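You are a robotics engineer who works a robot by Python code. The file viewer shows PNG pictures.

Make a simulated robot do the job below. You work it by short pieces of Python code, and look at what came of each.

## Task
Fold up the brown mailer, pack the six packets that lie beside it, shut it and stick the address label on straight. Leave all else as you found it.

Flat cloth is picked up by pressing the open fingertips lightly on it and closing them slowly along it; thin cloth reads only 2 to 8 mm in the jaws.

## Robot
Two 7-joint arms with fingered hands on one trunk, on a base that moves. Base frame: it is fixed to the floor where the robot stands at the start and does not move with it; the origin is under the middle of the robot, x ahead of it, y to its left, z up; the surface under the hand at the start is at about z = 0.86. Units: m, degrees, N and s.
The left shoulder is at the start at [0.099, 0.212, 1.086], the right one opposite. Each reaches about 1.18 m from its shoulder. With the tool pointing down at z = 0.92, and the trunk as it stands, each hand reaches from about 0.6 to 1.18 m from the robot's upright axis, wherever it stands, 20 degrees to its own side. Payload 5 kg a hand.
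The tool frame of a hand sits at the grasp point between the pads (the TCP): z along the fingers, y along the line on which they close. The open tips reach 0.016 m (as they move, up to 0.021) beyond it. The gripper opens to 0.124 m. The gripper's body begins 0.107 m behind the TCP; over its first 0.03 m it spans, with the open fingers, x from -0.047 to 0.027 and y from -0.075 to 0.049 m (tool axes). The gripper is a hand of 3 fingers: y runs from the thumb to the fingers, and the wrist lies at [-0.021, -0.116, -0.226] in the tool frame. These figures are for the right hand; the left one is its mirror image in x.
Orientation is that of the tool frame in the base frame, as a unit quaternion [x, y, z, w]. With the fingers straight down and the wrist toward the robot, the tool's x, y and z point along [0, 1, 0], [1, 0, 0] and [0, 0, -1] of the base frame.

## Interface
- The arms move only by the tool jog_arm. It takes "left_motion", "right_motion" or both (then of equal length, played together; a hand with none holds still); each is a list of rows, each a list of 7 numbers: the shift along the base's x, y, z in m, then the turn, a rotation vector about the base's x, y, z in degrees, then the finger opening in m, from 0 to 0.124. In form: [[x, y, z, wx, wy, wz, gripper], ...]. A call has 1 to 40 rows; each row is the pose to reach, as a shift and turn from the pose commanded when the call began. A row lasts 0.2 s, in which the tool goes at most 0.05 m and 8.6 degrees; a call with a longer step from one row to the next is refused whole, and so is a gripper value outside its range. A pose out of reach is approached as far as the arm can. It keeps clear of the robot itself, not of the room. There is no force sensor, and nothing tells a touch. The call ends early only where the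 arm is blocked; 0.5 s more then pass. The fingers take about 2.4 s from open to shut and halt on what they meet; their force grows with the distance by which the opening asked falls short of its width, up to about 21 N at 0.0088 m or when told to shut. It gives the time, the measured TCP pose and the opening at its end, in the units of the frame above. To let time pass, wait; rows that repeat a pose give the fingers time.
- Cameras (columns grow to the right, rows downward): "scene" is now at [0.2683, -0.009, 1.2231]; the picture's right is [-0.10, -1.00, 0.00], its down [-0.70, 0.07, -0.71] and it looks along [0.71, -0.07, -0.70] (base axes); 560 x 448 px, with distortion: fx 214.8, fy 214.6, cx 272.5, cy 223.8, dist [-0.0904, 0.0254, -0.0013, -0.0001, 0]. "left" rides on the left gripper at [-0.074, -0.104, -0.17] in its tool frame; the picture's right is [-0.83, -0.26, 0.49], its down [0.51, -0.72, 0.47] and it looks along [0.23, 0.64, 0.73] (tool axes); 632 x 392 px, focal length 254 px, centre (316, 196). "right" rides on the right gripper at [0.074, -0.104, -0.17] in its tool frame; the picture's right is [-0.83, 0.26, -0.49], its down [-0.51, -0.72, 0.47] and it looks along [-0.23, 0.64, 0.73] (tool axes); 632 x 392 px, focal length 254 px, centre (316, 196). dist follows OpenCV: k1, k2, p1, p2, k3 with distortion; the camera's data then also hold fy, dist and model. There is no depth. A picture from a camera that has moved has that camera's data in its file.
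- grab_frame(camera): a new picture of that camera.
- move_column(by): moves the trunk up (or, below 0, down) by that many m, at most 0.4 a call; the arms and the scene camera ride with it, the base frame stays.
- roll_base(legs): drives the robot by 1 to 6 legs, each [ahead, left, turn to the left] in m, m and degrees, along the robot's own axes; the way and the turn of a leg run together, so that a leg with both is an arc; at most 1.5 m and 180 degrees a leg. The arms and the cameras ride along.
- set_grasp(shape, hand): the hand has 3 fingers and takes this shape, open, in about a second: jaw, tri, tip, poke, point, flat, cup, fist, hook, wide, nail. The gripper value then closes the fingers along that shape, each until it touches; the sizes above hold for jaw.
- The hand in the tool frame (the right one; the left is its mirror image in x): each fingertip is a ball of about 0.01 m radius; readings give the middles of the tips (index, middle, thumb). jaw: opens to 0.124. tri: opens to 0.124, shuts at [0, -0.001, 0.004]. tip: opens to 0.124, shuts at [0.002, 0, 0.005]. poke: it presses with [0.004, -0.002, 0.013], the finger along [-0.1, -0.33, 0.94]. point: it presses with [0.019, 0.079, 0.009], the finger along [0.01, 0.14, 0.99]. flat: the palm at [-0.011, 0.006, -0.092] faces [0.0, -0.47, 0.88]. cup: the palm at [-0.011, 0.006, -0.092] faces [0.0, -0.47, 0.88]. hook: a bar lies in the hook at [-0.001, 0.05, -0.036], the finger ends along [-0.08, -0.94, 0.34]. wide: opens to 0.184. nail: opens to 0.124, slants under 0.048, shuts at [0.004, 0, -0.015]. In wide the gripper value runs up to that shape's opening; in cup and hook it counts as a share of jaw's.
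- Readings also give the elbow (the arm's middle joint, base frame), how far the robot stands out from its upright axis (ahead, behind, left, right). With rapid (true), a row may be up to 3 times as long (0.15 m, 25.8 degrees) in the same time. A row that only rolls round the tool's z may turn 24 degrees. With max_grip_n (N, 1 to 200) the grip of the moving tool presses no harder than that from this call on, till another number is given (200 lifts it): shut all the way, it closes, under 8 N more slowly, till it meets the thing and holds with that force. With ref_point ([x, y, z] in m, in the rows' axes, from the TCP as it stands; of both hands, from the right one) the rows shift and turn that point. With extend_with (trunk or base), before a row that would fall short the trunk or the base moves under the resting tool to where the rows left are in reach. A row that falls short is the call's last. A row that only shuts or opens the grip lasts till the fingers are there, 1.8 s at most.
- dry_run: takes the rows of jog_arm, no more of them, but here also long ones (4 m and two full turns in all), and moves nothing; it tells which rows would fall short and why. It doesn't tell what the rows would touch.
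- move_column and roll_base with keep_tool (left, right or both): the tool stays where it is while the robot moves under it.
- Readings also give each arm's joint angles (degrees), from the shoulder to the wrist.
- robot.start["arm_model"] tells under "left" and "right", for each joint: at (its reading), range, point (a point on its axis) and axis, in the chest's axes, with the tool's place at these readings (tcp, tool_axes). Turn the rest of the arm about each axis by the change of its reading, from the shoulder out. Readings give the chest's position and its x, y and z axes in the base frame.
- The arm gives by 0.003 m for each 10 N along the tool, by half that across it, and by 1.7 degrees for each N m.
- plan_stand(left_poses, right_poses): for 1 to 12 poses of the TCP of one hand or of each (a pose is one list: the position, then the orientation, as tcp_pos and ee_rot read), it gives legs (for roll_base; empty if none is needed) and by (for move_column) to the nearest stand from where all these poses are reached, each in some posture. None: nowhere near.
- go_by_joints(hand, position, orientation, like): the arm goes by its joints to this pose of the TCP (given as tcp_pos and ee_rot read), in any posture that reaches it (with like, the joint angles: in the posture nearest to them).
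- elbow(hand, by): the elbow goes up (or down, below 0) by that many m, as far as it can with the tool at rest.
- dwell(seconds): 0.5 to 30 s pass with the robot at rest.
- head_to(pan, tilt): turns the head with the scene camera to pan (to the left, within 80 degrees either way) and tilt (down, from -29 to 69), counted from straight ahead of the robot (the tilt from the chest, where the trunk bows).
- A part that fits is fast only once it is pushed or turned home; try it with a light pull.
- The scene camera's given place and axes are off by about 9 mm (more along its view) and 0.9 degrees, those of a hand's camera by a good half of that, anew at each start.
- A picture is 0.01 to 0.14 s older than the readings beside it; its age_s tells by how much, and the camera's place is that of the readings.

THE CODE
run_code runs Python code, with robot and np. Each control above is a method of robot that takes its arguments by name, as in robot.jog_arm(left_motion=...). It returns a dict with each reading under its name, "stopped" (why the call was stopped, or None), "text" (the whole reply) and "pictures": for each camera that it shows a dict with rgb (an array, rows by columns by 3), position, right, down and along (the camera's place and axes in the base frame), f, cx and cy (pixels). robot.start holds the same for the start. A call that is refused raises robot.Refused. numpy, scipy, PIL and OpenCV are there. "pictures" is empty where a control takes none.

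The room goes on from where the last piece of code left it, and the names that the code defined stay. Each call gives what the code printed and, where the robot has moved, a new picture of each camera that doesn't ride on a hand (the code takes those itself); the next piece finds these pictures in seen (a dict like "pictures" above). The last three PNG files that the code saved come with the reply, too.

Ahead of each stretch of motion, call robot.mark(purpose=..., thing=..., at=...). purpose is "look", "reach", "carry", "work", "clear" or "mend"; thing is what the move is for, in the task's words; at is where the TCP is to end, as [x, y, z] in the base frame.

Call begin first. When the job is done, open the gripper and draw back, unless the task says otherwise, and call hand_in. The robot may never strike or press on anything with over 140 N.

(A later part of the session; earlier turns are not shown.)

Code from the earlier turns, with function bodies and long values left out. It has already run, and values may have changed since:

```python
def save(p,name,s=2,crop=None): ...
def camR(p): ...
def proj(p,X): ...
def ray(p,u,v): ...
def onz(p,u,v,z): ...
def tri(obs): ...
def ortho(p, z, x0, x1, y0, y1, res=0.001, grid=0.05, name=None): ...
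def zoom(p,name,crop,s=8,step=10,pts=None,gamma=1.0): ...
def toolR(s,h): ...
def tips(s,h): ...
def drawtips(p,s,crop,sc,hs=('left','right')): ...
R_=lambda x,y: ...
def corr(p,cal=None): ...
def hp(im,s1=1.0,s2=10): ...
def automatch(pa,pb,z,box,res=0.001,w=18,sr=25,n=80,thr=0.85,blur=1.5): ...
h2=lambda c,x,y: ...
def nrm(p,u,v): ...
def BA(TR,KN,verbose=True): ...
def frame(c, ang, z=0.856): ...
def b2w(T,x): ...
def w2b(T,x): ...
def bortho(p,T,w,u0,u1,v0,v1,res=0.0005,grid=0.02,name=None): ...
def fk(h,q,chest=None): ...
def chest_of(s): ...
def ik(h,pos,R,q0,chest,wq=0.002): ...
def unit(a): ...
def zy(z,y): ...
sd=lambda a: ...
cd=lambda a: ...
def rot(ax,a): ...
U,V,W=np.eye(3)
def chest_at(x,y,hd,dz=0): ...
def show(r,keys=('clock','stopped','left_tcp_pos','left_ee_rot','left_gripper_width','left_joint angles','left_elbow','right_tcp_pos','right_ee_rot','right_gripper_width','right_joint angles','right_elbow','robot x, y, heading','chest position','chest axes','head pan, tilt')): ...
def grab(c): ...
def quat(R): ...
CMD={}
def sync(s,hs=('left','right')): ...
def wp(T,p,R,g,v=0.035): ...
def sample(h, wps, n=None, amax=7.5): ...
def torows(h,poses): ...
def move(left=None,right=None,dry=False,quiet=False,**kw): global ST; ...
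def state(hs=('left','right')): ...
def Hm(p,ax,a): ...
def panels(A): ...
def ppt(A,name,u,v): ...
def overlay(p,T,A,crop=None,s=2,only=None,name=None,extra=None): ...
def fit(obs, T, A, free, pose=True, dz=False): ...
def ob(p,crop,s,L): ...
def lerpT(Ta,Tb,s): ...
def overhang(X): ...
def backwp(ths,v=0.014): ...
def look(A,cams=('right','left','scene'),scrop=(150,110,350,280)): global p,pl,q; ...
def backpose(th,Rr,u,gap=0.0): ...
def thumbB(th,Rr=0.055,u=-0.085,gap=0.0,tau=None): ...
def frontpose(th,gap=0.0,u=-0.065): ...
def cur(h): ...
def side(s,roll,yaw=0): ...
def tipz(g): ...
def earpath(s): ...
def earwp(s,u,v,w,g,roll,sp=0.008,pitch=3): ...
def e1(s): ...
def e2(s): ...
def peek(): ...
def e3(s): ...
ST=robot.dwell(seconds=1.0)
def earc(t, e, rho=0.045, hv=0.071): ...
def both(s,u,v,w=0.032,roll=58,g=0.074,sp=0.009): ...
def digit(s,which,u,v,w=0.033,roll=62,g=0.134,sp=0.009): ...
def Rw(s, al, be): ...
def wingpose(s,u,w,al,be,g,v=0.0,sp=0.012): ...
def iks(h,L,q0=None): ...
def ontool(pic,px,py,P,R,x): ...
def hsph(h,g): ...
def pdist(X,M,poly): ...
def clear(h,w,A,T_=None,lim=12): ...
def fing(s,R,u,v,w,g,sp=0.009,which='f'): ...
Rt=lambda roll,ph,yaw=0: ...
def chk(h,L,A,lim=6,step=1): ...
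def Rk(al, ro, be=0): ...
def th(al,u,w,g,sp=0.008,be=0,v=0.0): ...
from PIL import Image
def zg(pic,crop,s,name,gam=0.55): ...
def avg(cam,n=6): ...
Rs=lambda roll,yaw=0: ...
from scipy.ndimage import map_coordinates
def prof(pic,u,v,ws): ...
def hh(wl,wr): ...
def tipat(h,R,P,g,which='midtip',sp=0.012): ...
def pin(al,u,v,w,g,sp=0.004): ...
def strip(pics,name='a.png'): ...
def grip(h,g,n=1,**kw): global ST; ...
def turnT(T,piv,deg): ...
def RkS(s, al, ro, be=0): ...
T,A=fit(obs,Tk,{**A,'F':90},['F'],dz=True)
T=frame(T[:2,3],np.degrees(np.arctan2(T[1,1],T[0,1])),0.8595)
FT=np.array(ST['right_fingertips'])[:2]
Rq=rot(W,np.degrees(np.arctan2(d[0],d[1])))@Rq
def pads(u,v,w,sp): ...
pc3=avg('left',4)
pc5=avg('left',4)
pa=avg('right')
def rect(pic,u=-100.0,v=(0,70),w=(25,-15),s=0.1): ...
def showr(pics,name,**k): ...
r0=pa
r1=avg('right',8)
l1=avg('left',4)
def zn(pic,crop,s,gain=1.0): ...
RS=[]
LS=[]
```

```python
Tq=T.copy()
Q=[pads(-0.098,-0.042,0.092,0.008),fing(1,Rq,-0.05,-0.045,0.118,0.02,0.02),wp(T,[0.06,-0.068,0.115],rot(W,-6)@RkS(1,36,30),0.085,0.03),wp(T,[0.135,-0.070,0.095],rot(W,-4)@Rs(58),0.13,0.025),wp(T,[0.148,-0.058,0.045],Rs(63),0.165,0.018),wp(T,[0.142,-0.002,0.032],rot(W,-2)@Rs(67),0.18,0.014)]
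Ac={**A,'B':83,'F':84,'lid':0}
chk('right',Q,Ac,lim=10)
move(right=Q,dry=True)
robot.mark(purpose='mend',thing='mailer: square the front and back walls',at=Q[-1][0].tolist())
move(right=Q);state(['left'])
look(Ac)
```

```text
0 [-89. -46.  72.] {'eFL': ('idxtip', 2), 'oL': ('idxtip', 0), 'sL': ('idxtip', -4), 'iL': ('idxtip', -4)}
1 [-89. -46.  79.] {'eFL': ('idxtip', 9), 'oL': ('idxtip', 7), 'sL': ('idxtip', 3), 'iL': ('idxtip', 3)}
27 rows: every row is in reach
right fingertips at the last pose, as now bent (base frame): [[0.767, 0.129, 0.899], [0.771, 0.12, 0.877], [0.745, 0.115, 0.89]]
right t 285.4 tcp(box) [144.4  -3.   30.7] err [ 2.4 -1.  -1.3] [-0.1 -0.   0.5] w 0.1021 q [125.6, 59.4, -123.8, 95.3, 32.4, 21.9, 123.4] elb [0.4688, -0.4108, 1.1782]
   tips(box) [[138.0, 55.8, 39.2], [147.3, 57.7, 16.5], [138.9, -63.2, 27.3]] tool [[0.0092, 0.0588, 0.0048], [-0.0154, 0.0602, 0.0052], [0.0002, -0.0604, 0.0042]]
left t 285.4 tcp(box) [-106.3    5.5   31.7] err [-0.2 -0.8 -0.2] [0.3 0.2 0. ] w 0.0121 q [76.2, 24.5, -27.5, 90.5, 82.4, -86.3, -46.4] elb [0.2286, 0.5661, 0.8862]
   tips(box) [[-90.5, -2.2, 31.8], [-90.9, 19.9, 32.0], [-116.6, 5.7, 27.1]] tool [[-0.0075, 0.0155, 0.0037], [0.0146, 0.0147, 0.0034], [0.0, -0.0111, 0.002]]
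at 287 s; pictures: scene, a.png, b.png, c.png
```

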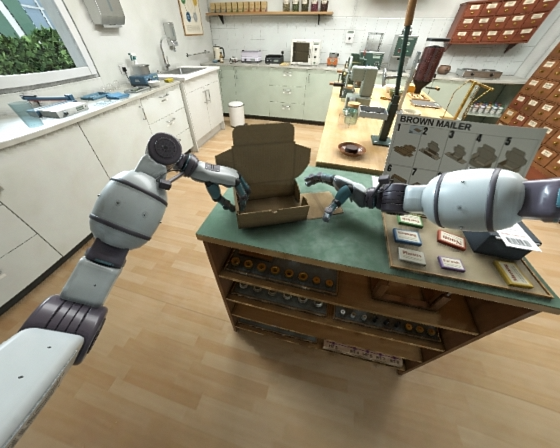

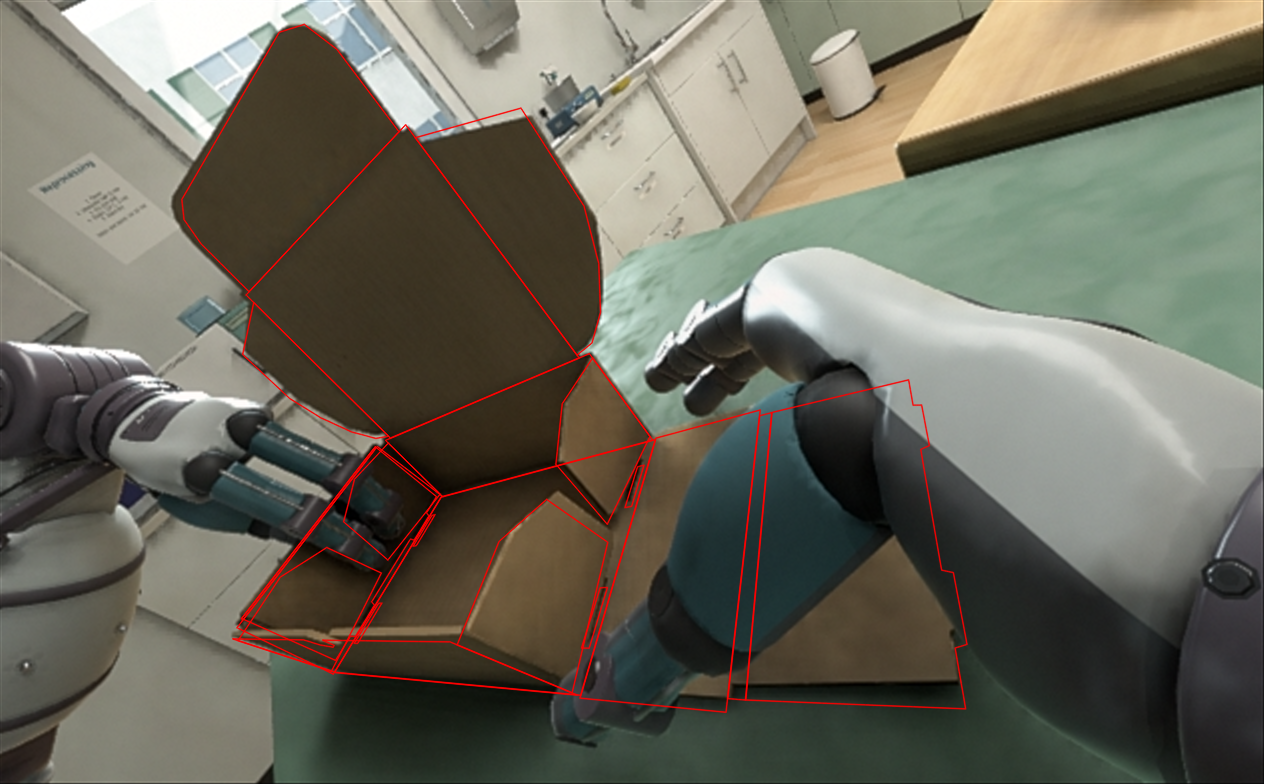

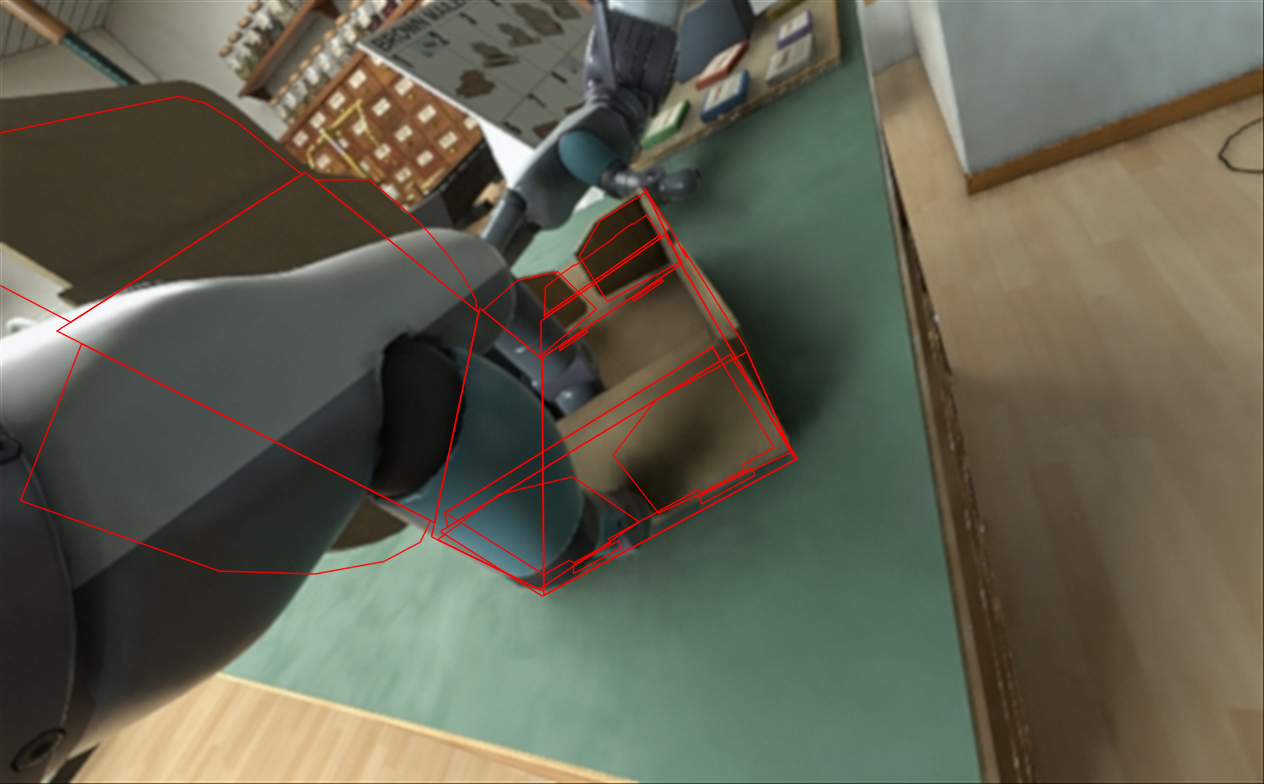

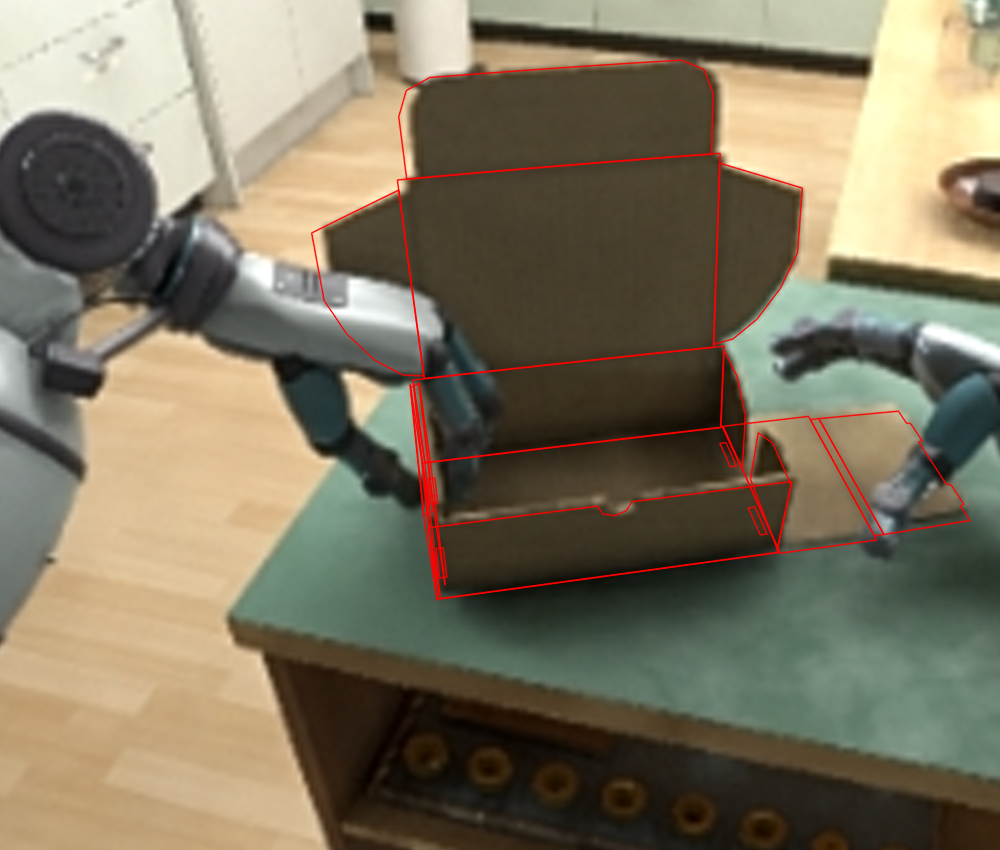

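```python
peek()
grip('right',0.18)
peek()
```

```text
left [[-90.0, -3.0, 31.0], [-91.0, 21.0, 32.0], [-116.0, 6.0, 27.0]]
right [[156.0, 94.0, 49.0], [166.0, 95.0, 27.0], [155.0, -102.0, 34.0]]
right t 286.9 tcp(box) [142.9  -2.3  31.7] err [ 0.9 -0.3 -0.3] [-0.1 -0.1  0.3] w 0.1796 q [125.5, 59.5, -123.6, 95.6, 32.6, 21.4, 123.1] elb [0.472, -0.4141, 1.1786]
   tips(box) [[158.2, 95.1, 49.6], [166.7, 96.4, 27.6], [155.9, -103.6, 35.0]] tool [[0.0085, 0.0984, -0.0171], [-0.015, 0.0992, -0.0162], [-0.0001, -0.1007, -0.0173]]
left [[-90.0, -3.0, 31.0], [-91.0, 21.0, 32.0], [-116.0, 6.0, 27.0]]
right [[158.0, 95.0, 50.0], [167.0, 96.0, 28.0], [157.0, -104.0, 36.0]]
at 287 s; pictures: scene
```

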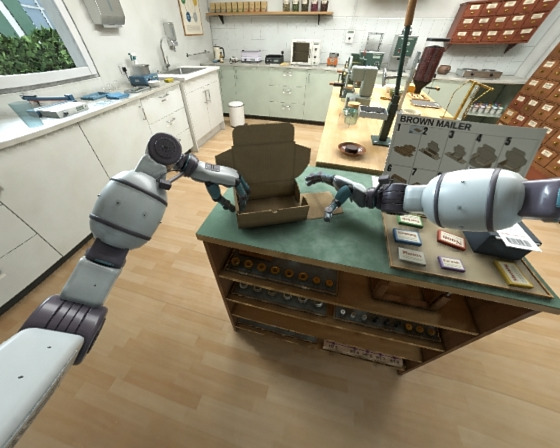

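```python
move(right=[wp(T,[0.090,0.003,0.031],rot(W,-1)@Rs(67),0.18,0.013)],quiet=True)
grip('right',0.134,max_grip_n=10)
grip('left',0.018);robot.dwell(seconds=0.6)
robot.mark(purpose='work',thing='mailer: pinch the left wall',at=CMD['left'][0].tolist())
grip('left',0.0,max_grip_n=11);robot.dwell(seconds=0.8);peek()
A={**A,'B':92,'F':90,'lid':0}
look(A)
```

```text
right t 289.8 tcp(box) [90.6  2.8 31.6] err [ 0.6 -0.2  0.6] [-0.1 -0.   0.3] w 0.1534 q [122.4, 56.7, -119.3, 97.2, 34.7, 17.2, 120.7] elb [0.4903, -0.3918, 1.1685]
   tips(box) [[91.8, 84.3, 43.1], [100.1, 85.5, 21.6], [95.7, -85.5, 31.0]] tool [[0.008, 0.0818, -0.0036], [-0.015, 0.0824, -0.0028], [-0.0003, -0.0882, -0.0067]]
left t 290.9 tcp(box) [-106.2    5.4   31.8] err [-0.2 -0.9 -0.1] [ 0.2  0.1 -0. ] w 0.0189 q [76.1, 24.5, -27.4, 90.5, 82.4, -86.3, -46.4] elb [0.2268, 0.5618, 0.8862]
   tips(box) [[-88.2, -2.3, 32.8], [-86.8, 21.8, 32.7], [-121.9, 5.3, 24.9]] tool [[-0.0074, 0.0179, 0.0034], [0.0167, 0.0188, 0.0038], [-0.0004, -0.0169, 0.0029]]
left t 292.5 tcp(box) [-106.     5.5   31.9] err [ 0.1 -0.8 -0. ] [ 0.2  0.1 -0. ] w 0.0149 q [76.1, 24.6, -27.4, 90.5, 82.4, -86.3, -46.4] elb [0.2245, 0.5639, 0.886]
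   tips(box) [[-90.8, -3.7, 31.9], [-89.8, 21.4, 32.9], [-118.4, 6.3, 26.9]] tool [[-0.0089, 0.0149, 0.0037], [0.0162, 0.0157, 0.0029], [0.0006, -0.0133, 0.0019]]
left [[-92.0, -4.0, 31.0], [-90.0, 22.0, 31.0], [-118.0, 6.0, 25.0]]
right [[90.0, 79.0, 42.0], [96.0, 78.0, 19.0], [91.0, -73.0, 29.0]]
at 293 s; pictures: scene, a.png, b.png, c.png
```

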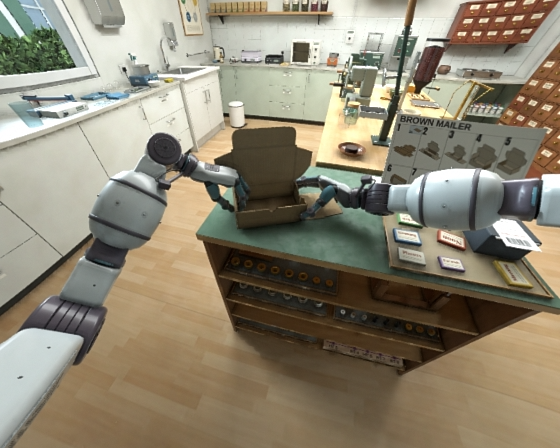

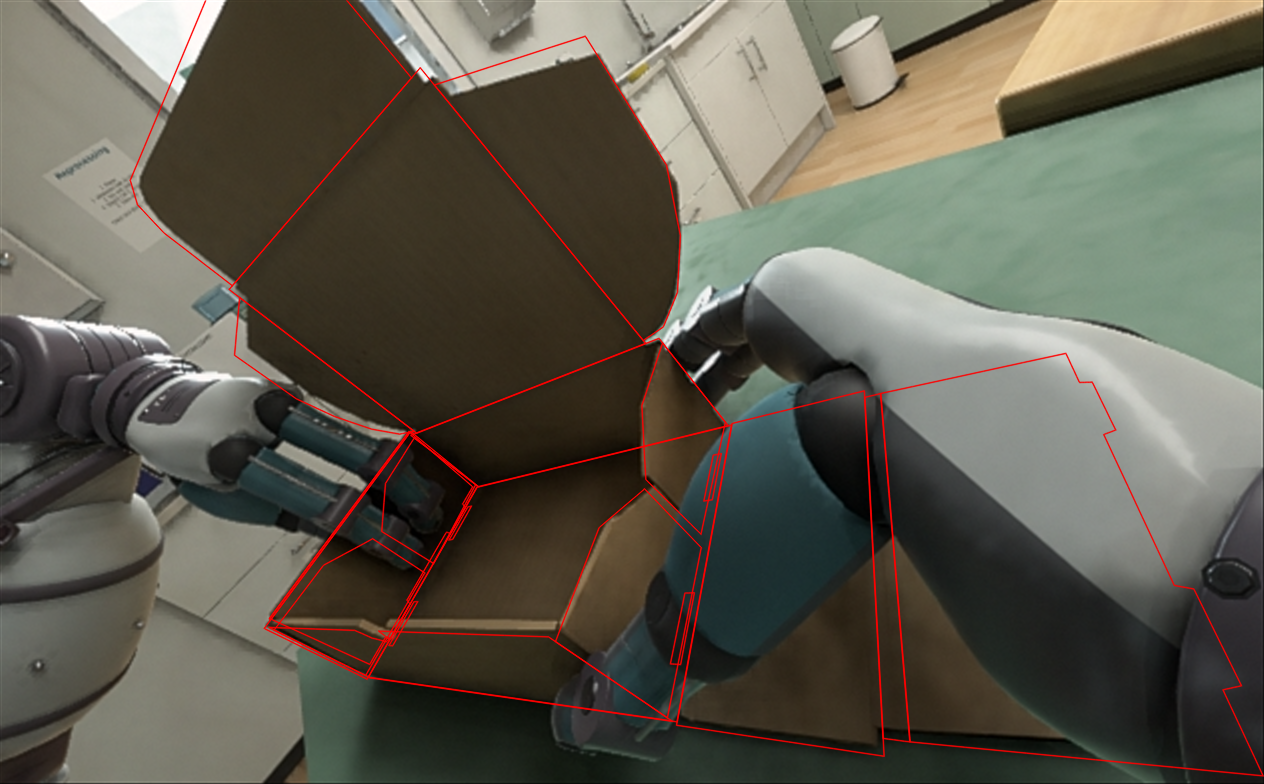

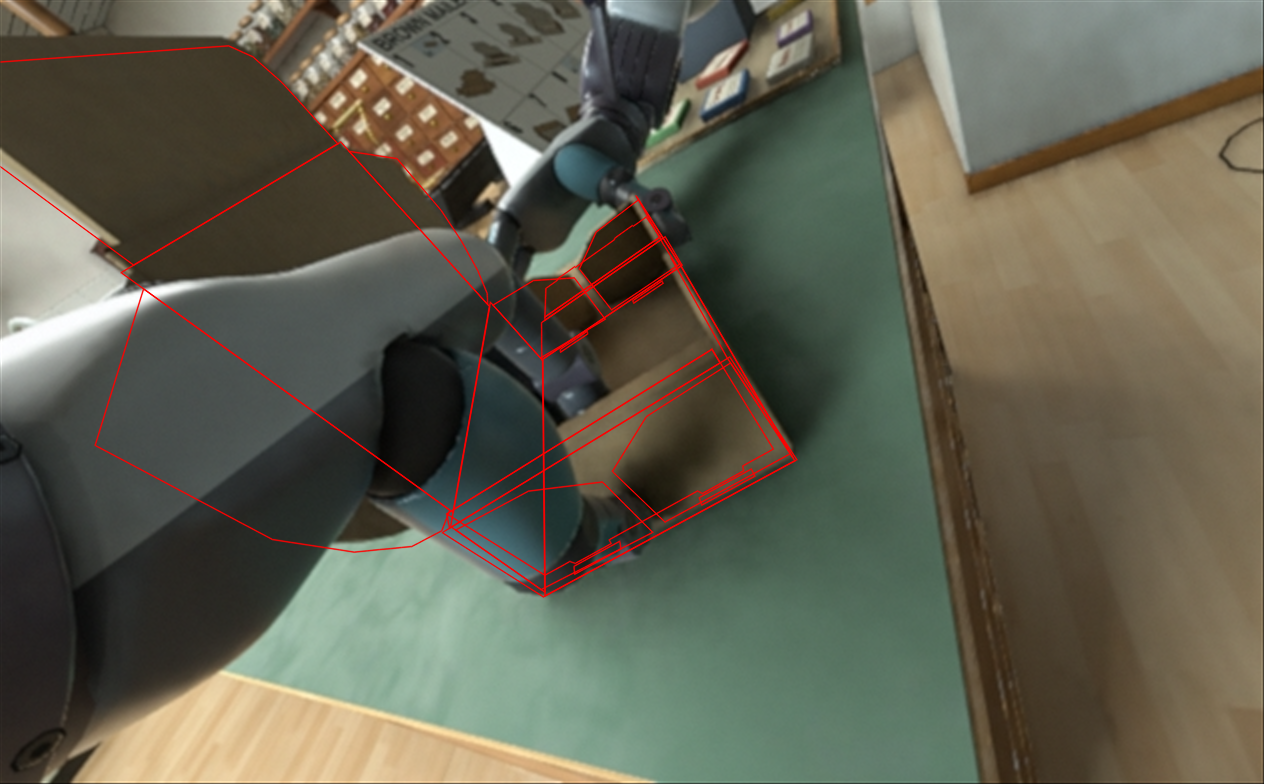

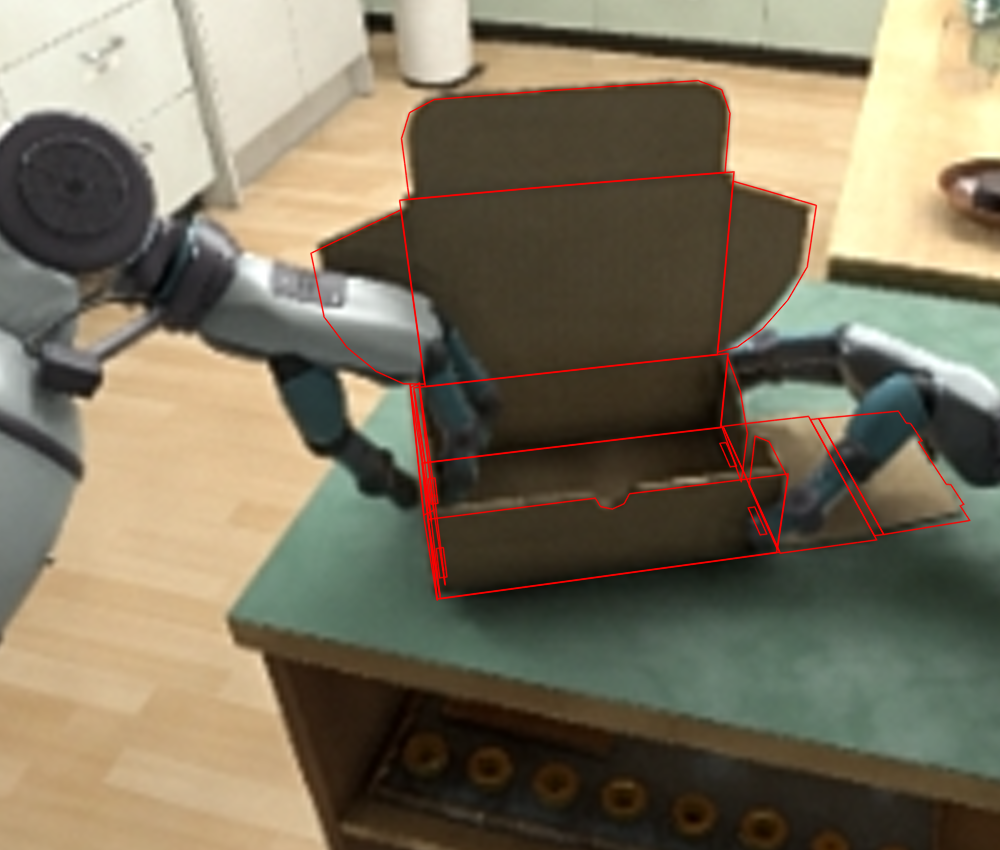

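```python
import inspect
look(A); state()
```

```text
left t 292.5 tcp(box) [-106.     5.5   31.9] err [ 0.1 -0.8 -0. ] [ 0.2  0.1 -0. ] w 0.0149 q [76.1, 24.6, -27.4, 90.5, 82.4, -86.3, -46.4] elb [0.2245, 0.5639, 0.886]
   tips(box) [[-90.8, -3.7, 31.9], [-89.8, 21.4, 32.9], [-118.4, 6.3, 26.9]] tool [[-0.0089, 0.0149, 0.0037], [0.0162, 0.0157, 0.0029], [0.0006, -0.0133, 0.0019]]
right t 292.5 tcp(box) [92.2  1.8 32.2] err [ 2.2 -1.2  1.2] [-0.1 -0.2  0.1] w 0.1383 q [122.5, 56.8, -119.4, 97.1, 34.6, 17.4, 120.8] elb [0.4854, -0.395, 1.1702]
   tips(box) [[90.7, 78.6, 43.9], [97.5, 77.0, 20.4], [91.6, -73.3, 29.9]] tool [[0.0095, 0.0771, -0.0011], [-0.0148, 0.0749, 0.0018], [0.0, -0.0751, -0.0005]]
at 293 s; pictures: a.png, b.png, c.png
```

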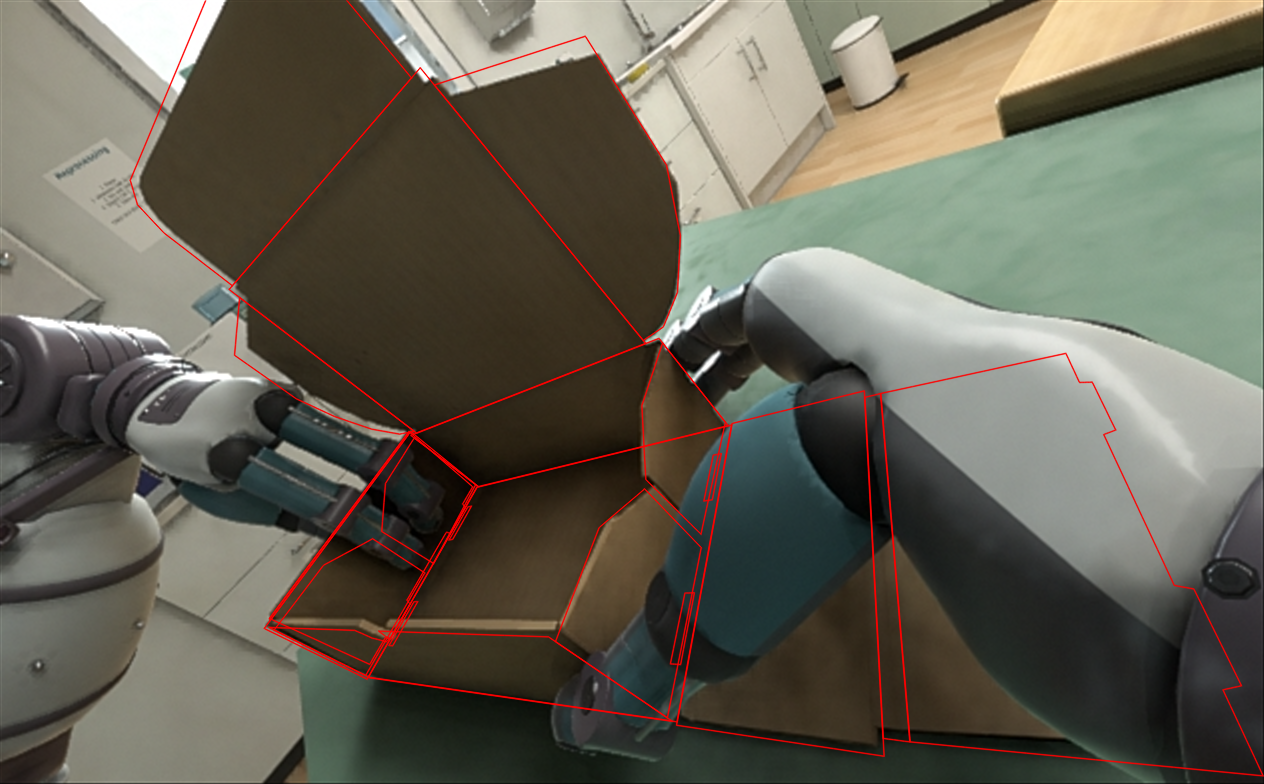

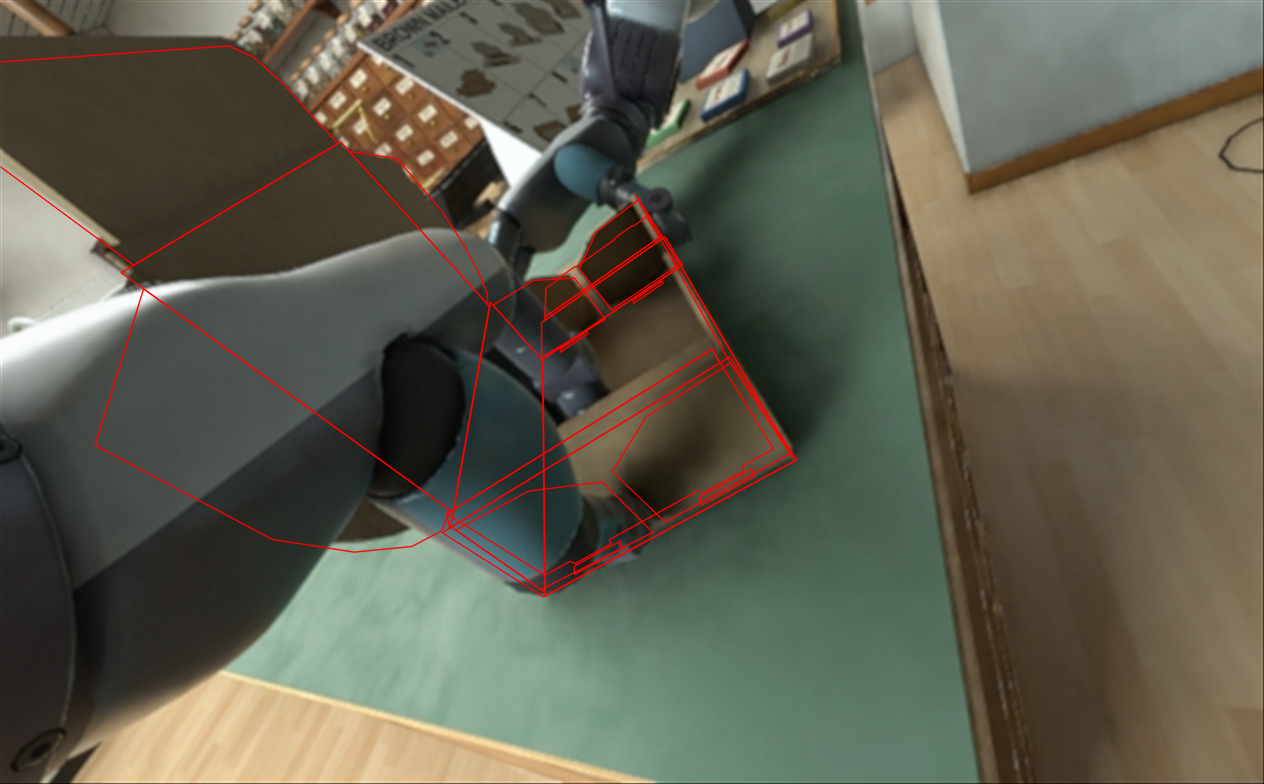

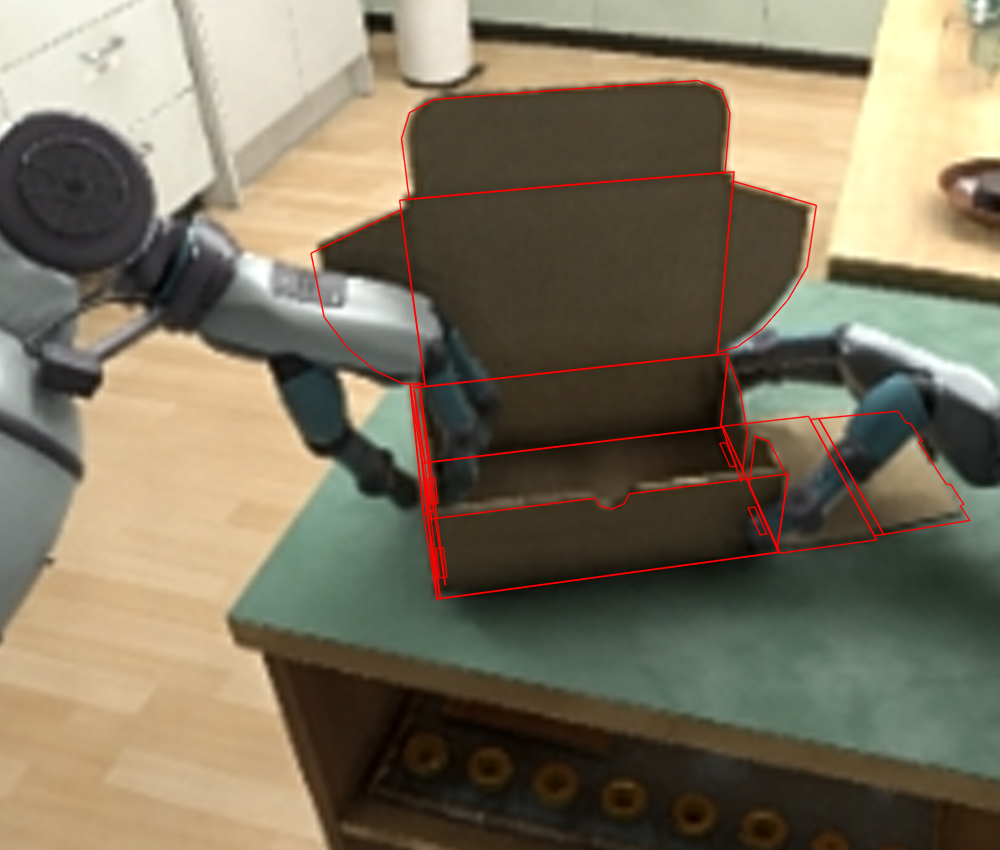

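```python
print(np.round(Rq,3),FT, np.round(RkS(1,47,90,7),3))
for be in (0,2,3,4,7):
    R=RkS(1,47,90,be); print(be,((R@FT.T).T*1000).round(1).tolist())
Rq=RkS(1,47,90,4)
c0,R0=cur('right')
L1=[wp(T,c0+[0.007,0,0.001],R0,0.165,0.002),wp(T,(0.137,0.001,0.033),Rs(66),0.16,0.015),wp(T,(0.142,-0.052,0.045),Rs(62),0.125,0.025),wp(T,(0.127,-0.070,0.10),Rs(55),0.09,0.03),
    wp(T,(0.06,-0.075,0.135),RkS(1,40,30),0.04,0.03),wp(T,(-0.03,-0.055,0.115),RkS(1,46,70,3),0.004,0.03),pads(-0.099,-0.043,0.088,0.015)]
chk('right',L1,A,lim=6)
ws=sample('right',L1,sample('right',L1));print(len(ws));print([hh(CMD['left'],w)[2] for w in ws])
move(right=L1,dry=True)
print(ST['text'][:1500])
```

```text
[[-0.083 -0.731 -0.677]
 [-0.993 -0.     0.122]
 [-0.089  0.682 -0.726]] [[ 0.0083  0.0087  0.0039]
 [-0.0153  0.0111  0.0042]] [[-0.083 -0.731 -0.677]
 [-0.993  0.     0.122]
 [-0.089  0.682 -0.726]]
0 [[-9.0, -8.3, 3.1], [-11.0, 15.3, 4.5]]
2 [[-9.2, -8.2, 2.9], [-10.6, 15.4, 4.9]]
3 [[-9.3, -8.1, 2.8], [-10.4, 15.5, 5.1]]
4 [[-9.4, -8.0, 2.7], [-10.2, 15.6, 5.3]]
7 [[-9.7, -7.8, 2.4], [-9.7, 15.7, 5.9]]
0 [92.  3. 31.] {'F': ('th2', -4), 'eFR': ('th2', -4)}
1 [94.  3. 32.] {'F': ('th2', 1), 'eFR': ('th2', 1)}
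2 [96.  3. 32.] {'F': ('th2', 5), 'eFR': ('th2', 5)}
28
[162, 168, 173, 181, 193, 204, 205, 198, 194, 190, 184, 179, 176, 161, 148, 137, 127, 116, 102, 88, 72, 57, 42, 29, 18, 10, 7, 7]
28 rows: every row is in reach
right fingertips at the last pose, as now bent (base frame): [[0.594, 0.358, 0.997], [0.616, 0.367, 0.994], [0.647, 0.259, 0.894]]
clock: 292.5
left_tcp_pos: [0.6656, 0.3477, 0.8914]
left_ee_rot: [0.973, 0.195, 0.025, 0.118]
left_gripper_width: 0.0149
left_shape: wide
left_fingertips: [[-0.0089, 0.0149, 0.0037], [0.0162, 0.0157, 0.0029], [0.0006, -0.0133, 0.0019]]
left_joint angles: [76.1, 24.6, -27.4, 90.5, 82.4, -86.3, -46.4]
left_elbow: [0.2245, 0.5639, 0.886]
right_tcp_pos: [0.7418, 0.1647, 0.8917]
right_ee_rot: [0.454, 0.7, 0.316, -0.451]
right_gripper_width: 0.1383
right_shape: wide
right_fingertips: [[0.0095, 0.0771, -0.0011], [-0.0148, 0.0749, 0.0018], [0.0, -0.0751, -0.0005]]
right_joint angles: [122.5, 56.8, -119.4, 97.1, 34.6, 17.4, 120.8]
right_elbow: [0.4854, -0.395, 1.1702]
left joints allow a turn about the tool's z of: [140.0, -120.0]
trunk travel left (down, up): [-0.374, 0.189]
robot x, y, heading: [-0.0444, 0.0553, 18.1]
stands out: [0.89, 0.279, 0.487, 0.687]
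chest position: [0.0138, 0.0791, 1.1899]
chest axes: [[0.813, 0.2619, -0.5201], [-0.3067, 0.9518, -0.0001], [0.495, 0.1596, 0.8541]]
head pan, tilt: [-5.7, 44.4]
at 293 s; pictures: scene
```

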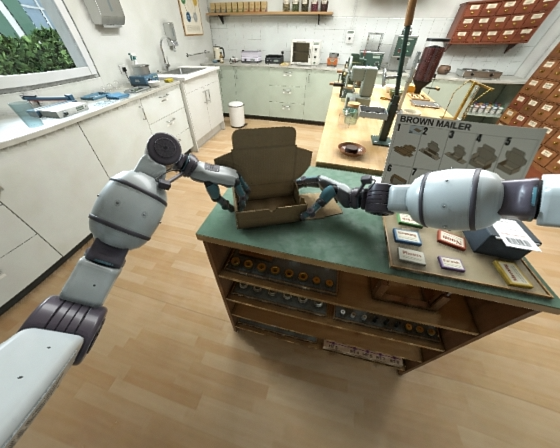

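```python
L1=[wp(T,c0+[0.007,0,0.001],R0,0.165,0.002),wp(T,(0.137,0.001,0.033),Rs(66),0.16,0.015),wp(T,(0.142,-0.052,0.045),Rs(62),0.125,0.025),wp(T,(0.127,-0.070,0.10),Rs(55),0.07,0.03),
    wp(T,(0.06,-0.075,0.135),RkS(1,40,30),0.004,0.025),wp(T,(-0.03,-0.055,0.115),RkS(1,46,75,3),0.004,0.025)]
robot.mark(purpose='reach',thing='top of the left side wall of the mailer',at=[float(x) for x in pads(-0.099,-0.043,0.088,0.01)[0]])
r=move(right=L1,max_grip_n=200)
state(['left']);look(A)
```

```text
right t 299.3 tcp(box) [-28.9 -55.3 115.4] err [ 1.1 -0.3  0.4] [-0.2 -0.2 -0. ] w 0.0059 q [124.6, 50.6, -109.0, 99.3, 4.8, 35.4, 84.4] elb [0.5159, -0.3472, 1.1851]
   tips(box) [[-41.9, -61.1, 120.3], [-37.2, -37.2, 116.8], [-21.0, -58.1, 105.0]] tool [[0.0092, 0.0108, 0.005], [-0.0153, 0.0115, 0.0055], [-0.0005, -0.0132, 0.0021]]
left t 299.3 tcp(box) [-105.4    4.6   31.8] err [ 0.7 -1.7 -0.1] [0.4 0.2 0. ] w 0.0117 q [76.2, 24.5, -27.4, 90.5, 82.4, -86.3, -46.4] elb [0.2286, 0.5629, 0.8879]
   tips(box) [[-91.2, -3.8, 30.8], [-90.0, 20.6, 31.0], [-115.6, 6.2, 27.5]] tool [[-0.0082, 0.0137, 0.0043], [0.0163, 0.0145, 0.0045], [0.0014, -0.011, 0.0017]]
at 299 s; pictures: scene, a.png, b.png, c.png
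```

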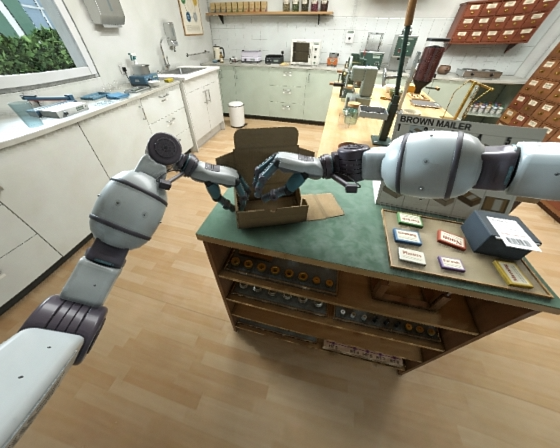

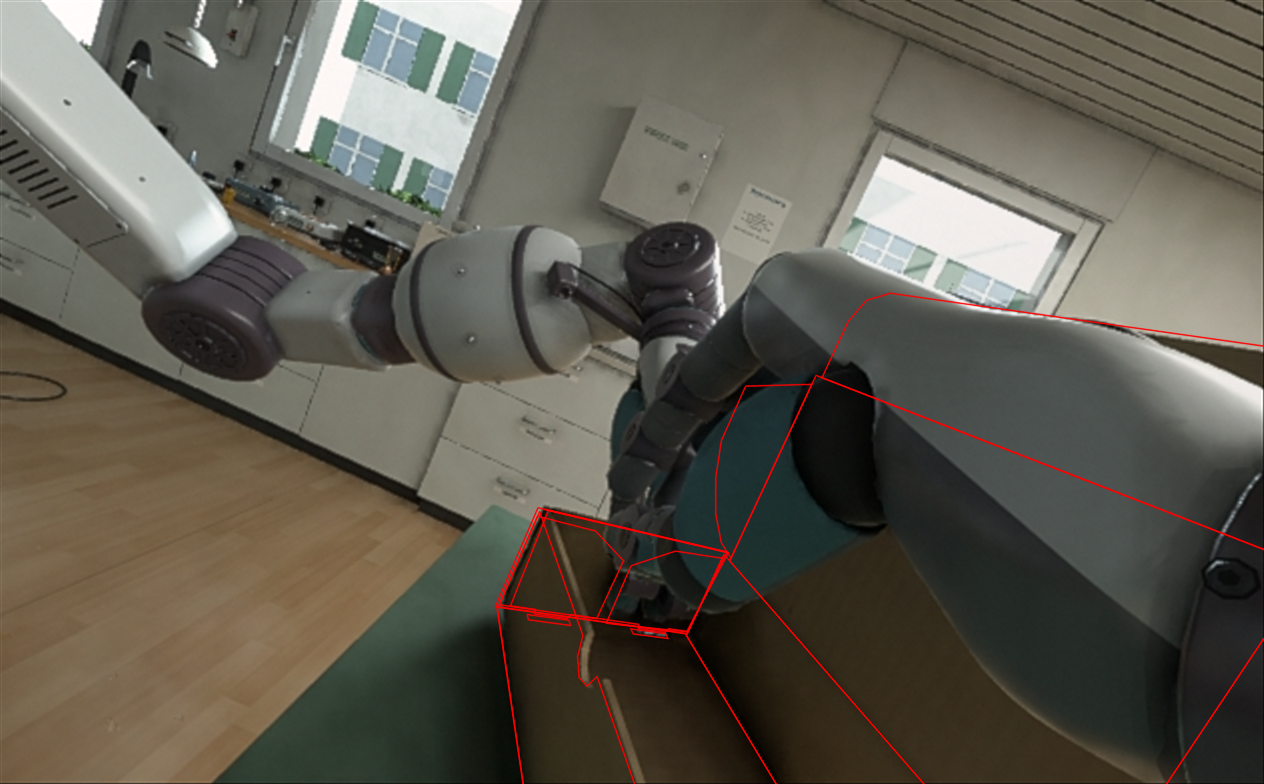

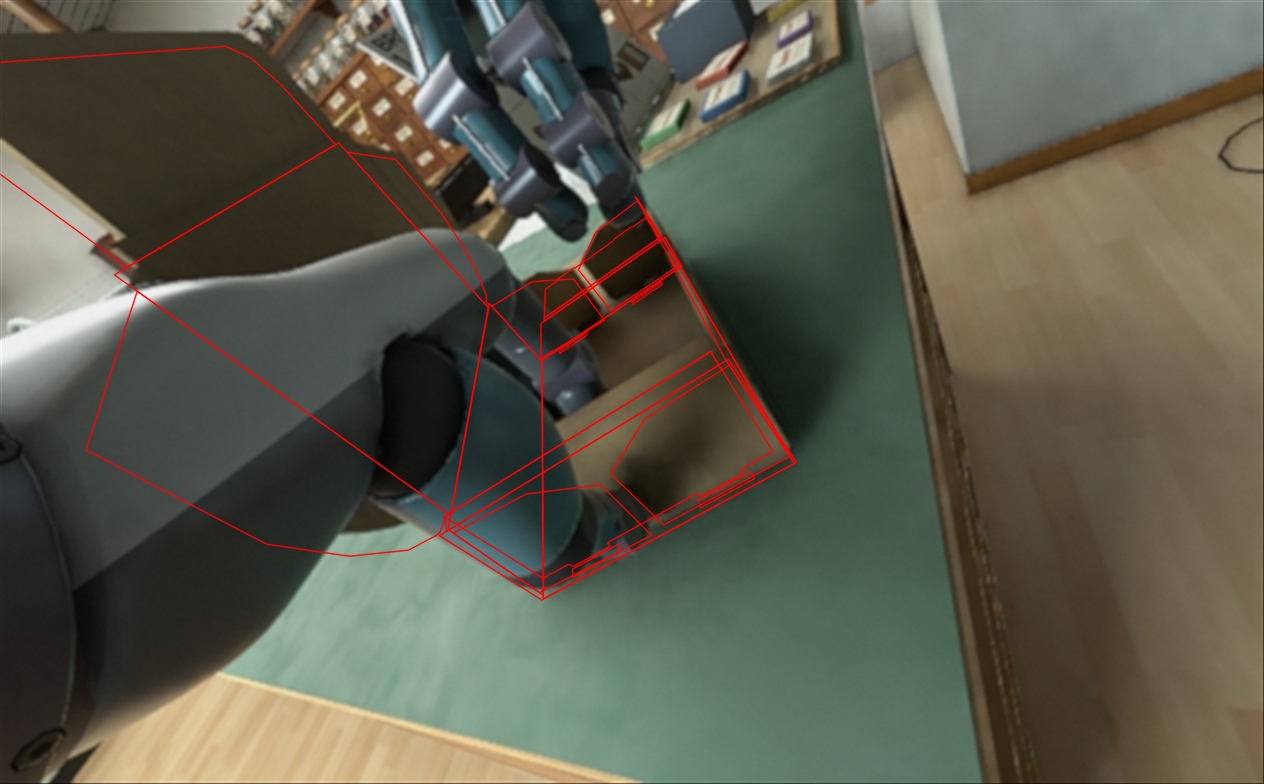

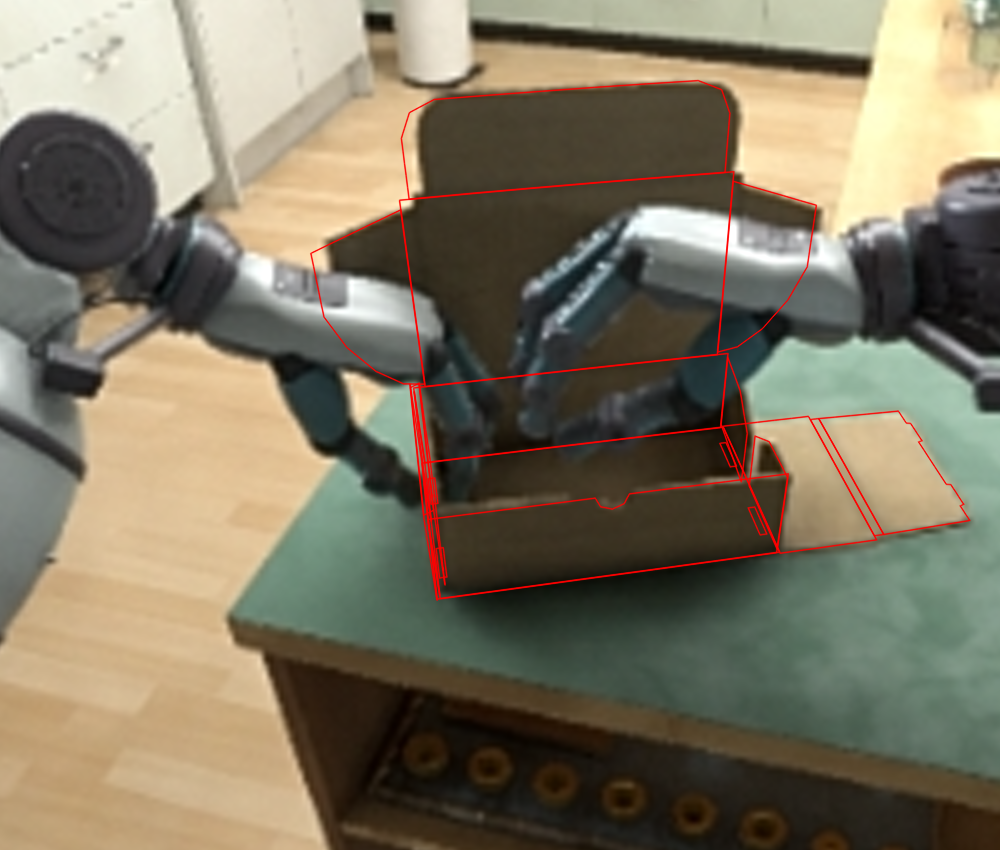

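```python
r=move(right=[pads(-0.1005,-0.043,0.087,0.012)])
state(['left'])
def padc(h='right'):
    t=w2b(T,tips(ST,h))*1000;return t[:2].round(1).tolist()
p0=avg('right',4);pl0=avg('left',4)
strip([pl0],'a.png');showr([p0],'b.png',v=(-15,75),w=(17,-8),s=0.08)
pl=grab('left');overlay(pl,T,A,(250,120,420,310),6,name='c.png')
```

```text
right t 301.0 tcp(box) [-89.5 -47.   82.1] err [ 1.2 -0.3 -0.9] [-0.3 -0.3  0.2] w 0.0059 q [119.8, 42.7, -106.2, 93.7, 1.8, 40.5, 73.1] elb [0.5428, -0.2861, 1.1606]
   tips(box) [[-101.2, -55.9, 85.3], [-101.0, -31.4, 86.6], [-81.2, -46.4, 71.6]] tool [[0.0092, 0.0108, 0.005], [-0.0153, 0.0115, 0.0055], [-0.0005, -0.0132, 0.0021]]
left t 301.0 tcp(box) [-105.5    4.6   31.7] err [ 0.6 -1.7 -0.2] [0.2 0.3 0.1] w 0.011 q [76.0, 24.5, -27.5, 90.4, 82.3, -86.2, -46.5] elb [0.2271, 0.5625, 0.8866]
   tips(box) [[-91.3, -3.8, 30.8], [-90.1, 20.7, 30.8], [-114.7, 5.9, 26.2]] tool [[-0.0082, 0.0137, 0.0043], [0.0163, 0.0145, 0.0045], [0.0011, -0.0103, 0.0031]]
[(87.8, -2.0), (80.6, 7.3), (76.8, 0.7), (57.4, -0.7), (51.6, -0.8), (6.4, -1.9)] | [(80.0, 2.6), (71.0, 0.9), (5.0, -2.8)] |
at 301 s; pictures: scene, a.png, b.png, c.png
```

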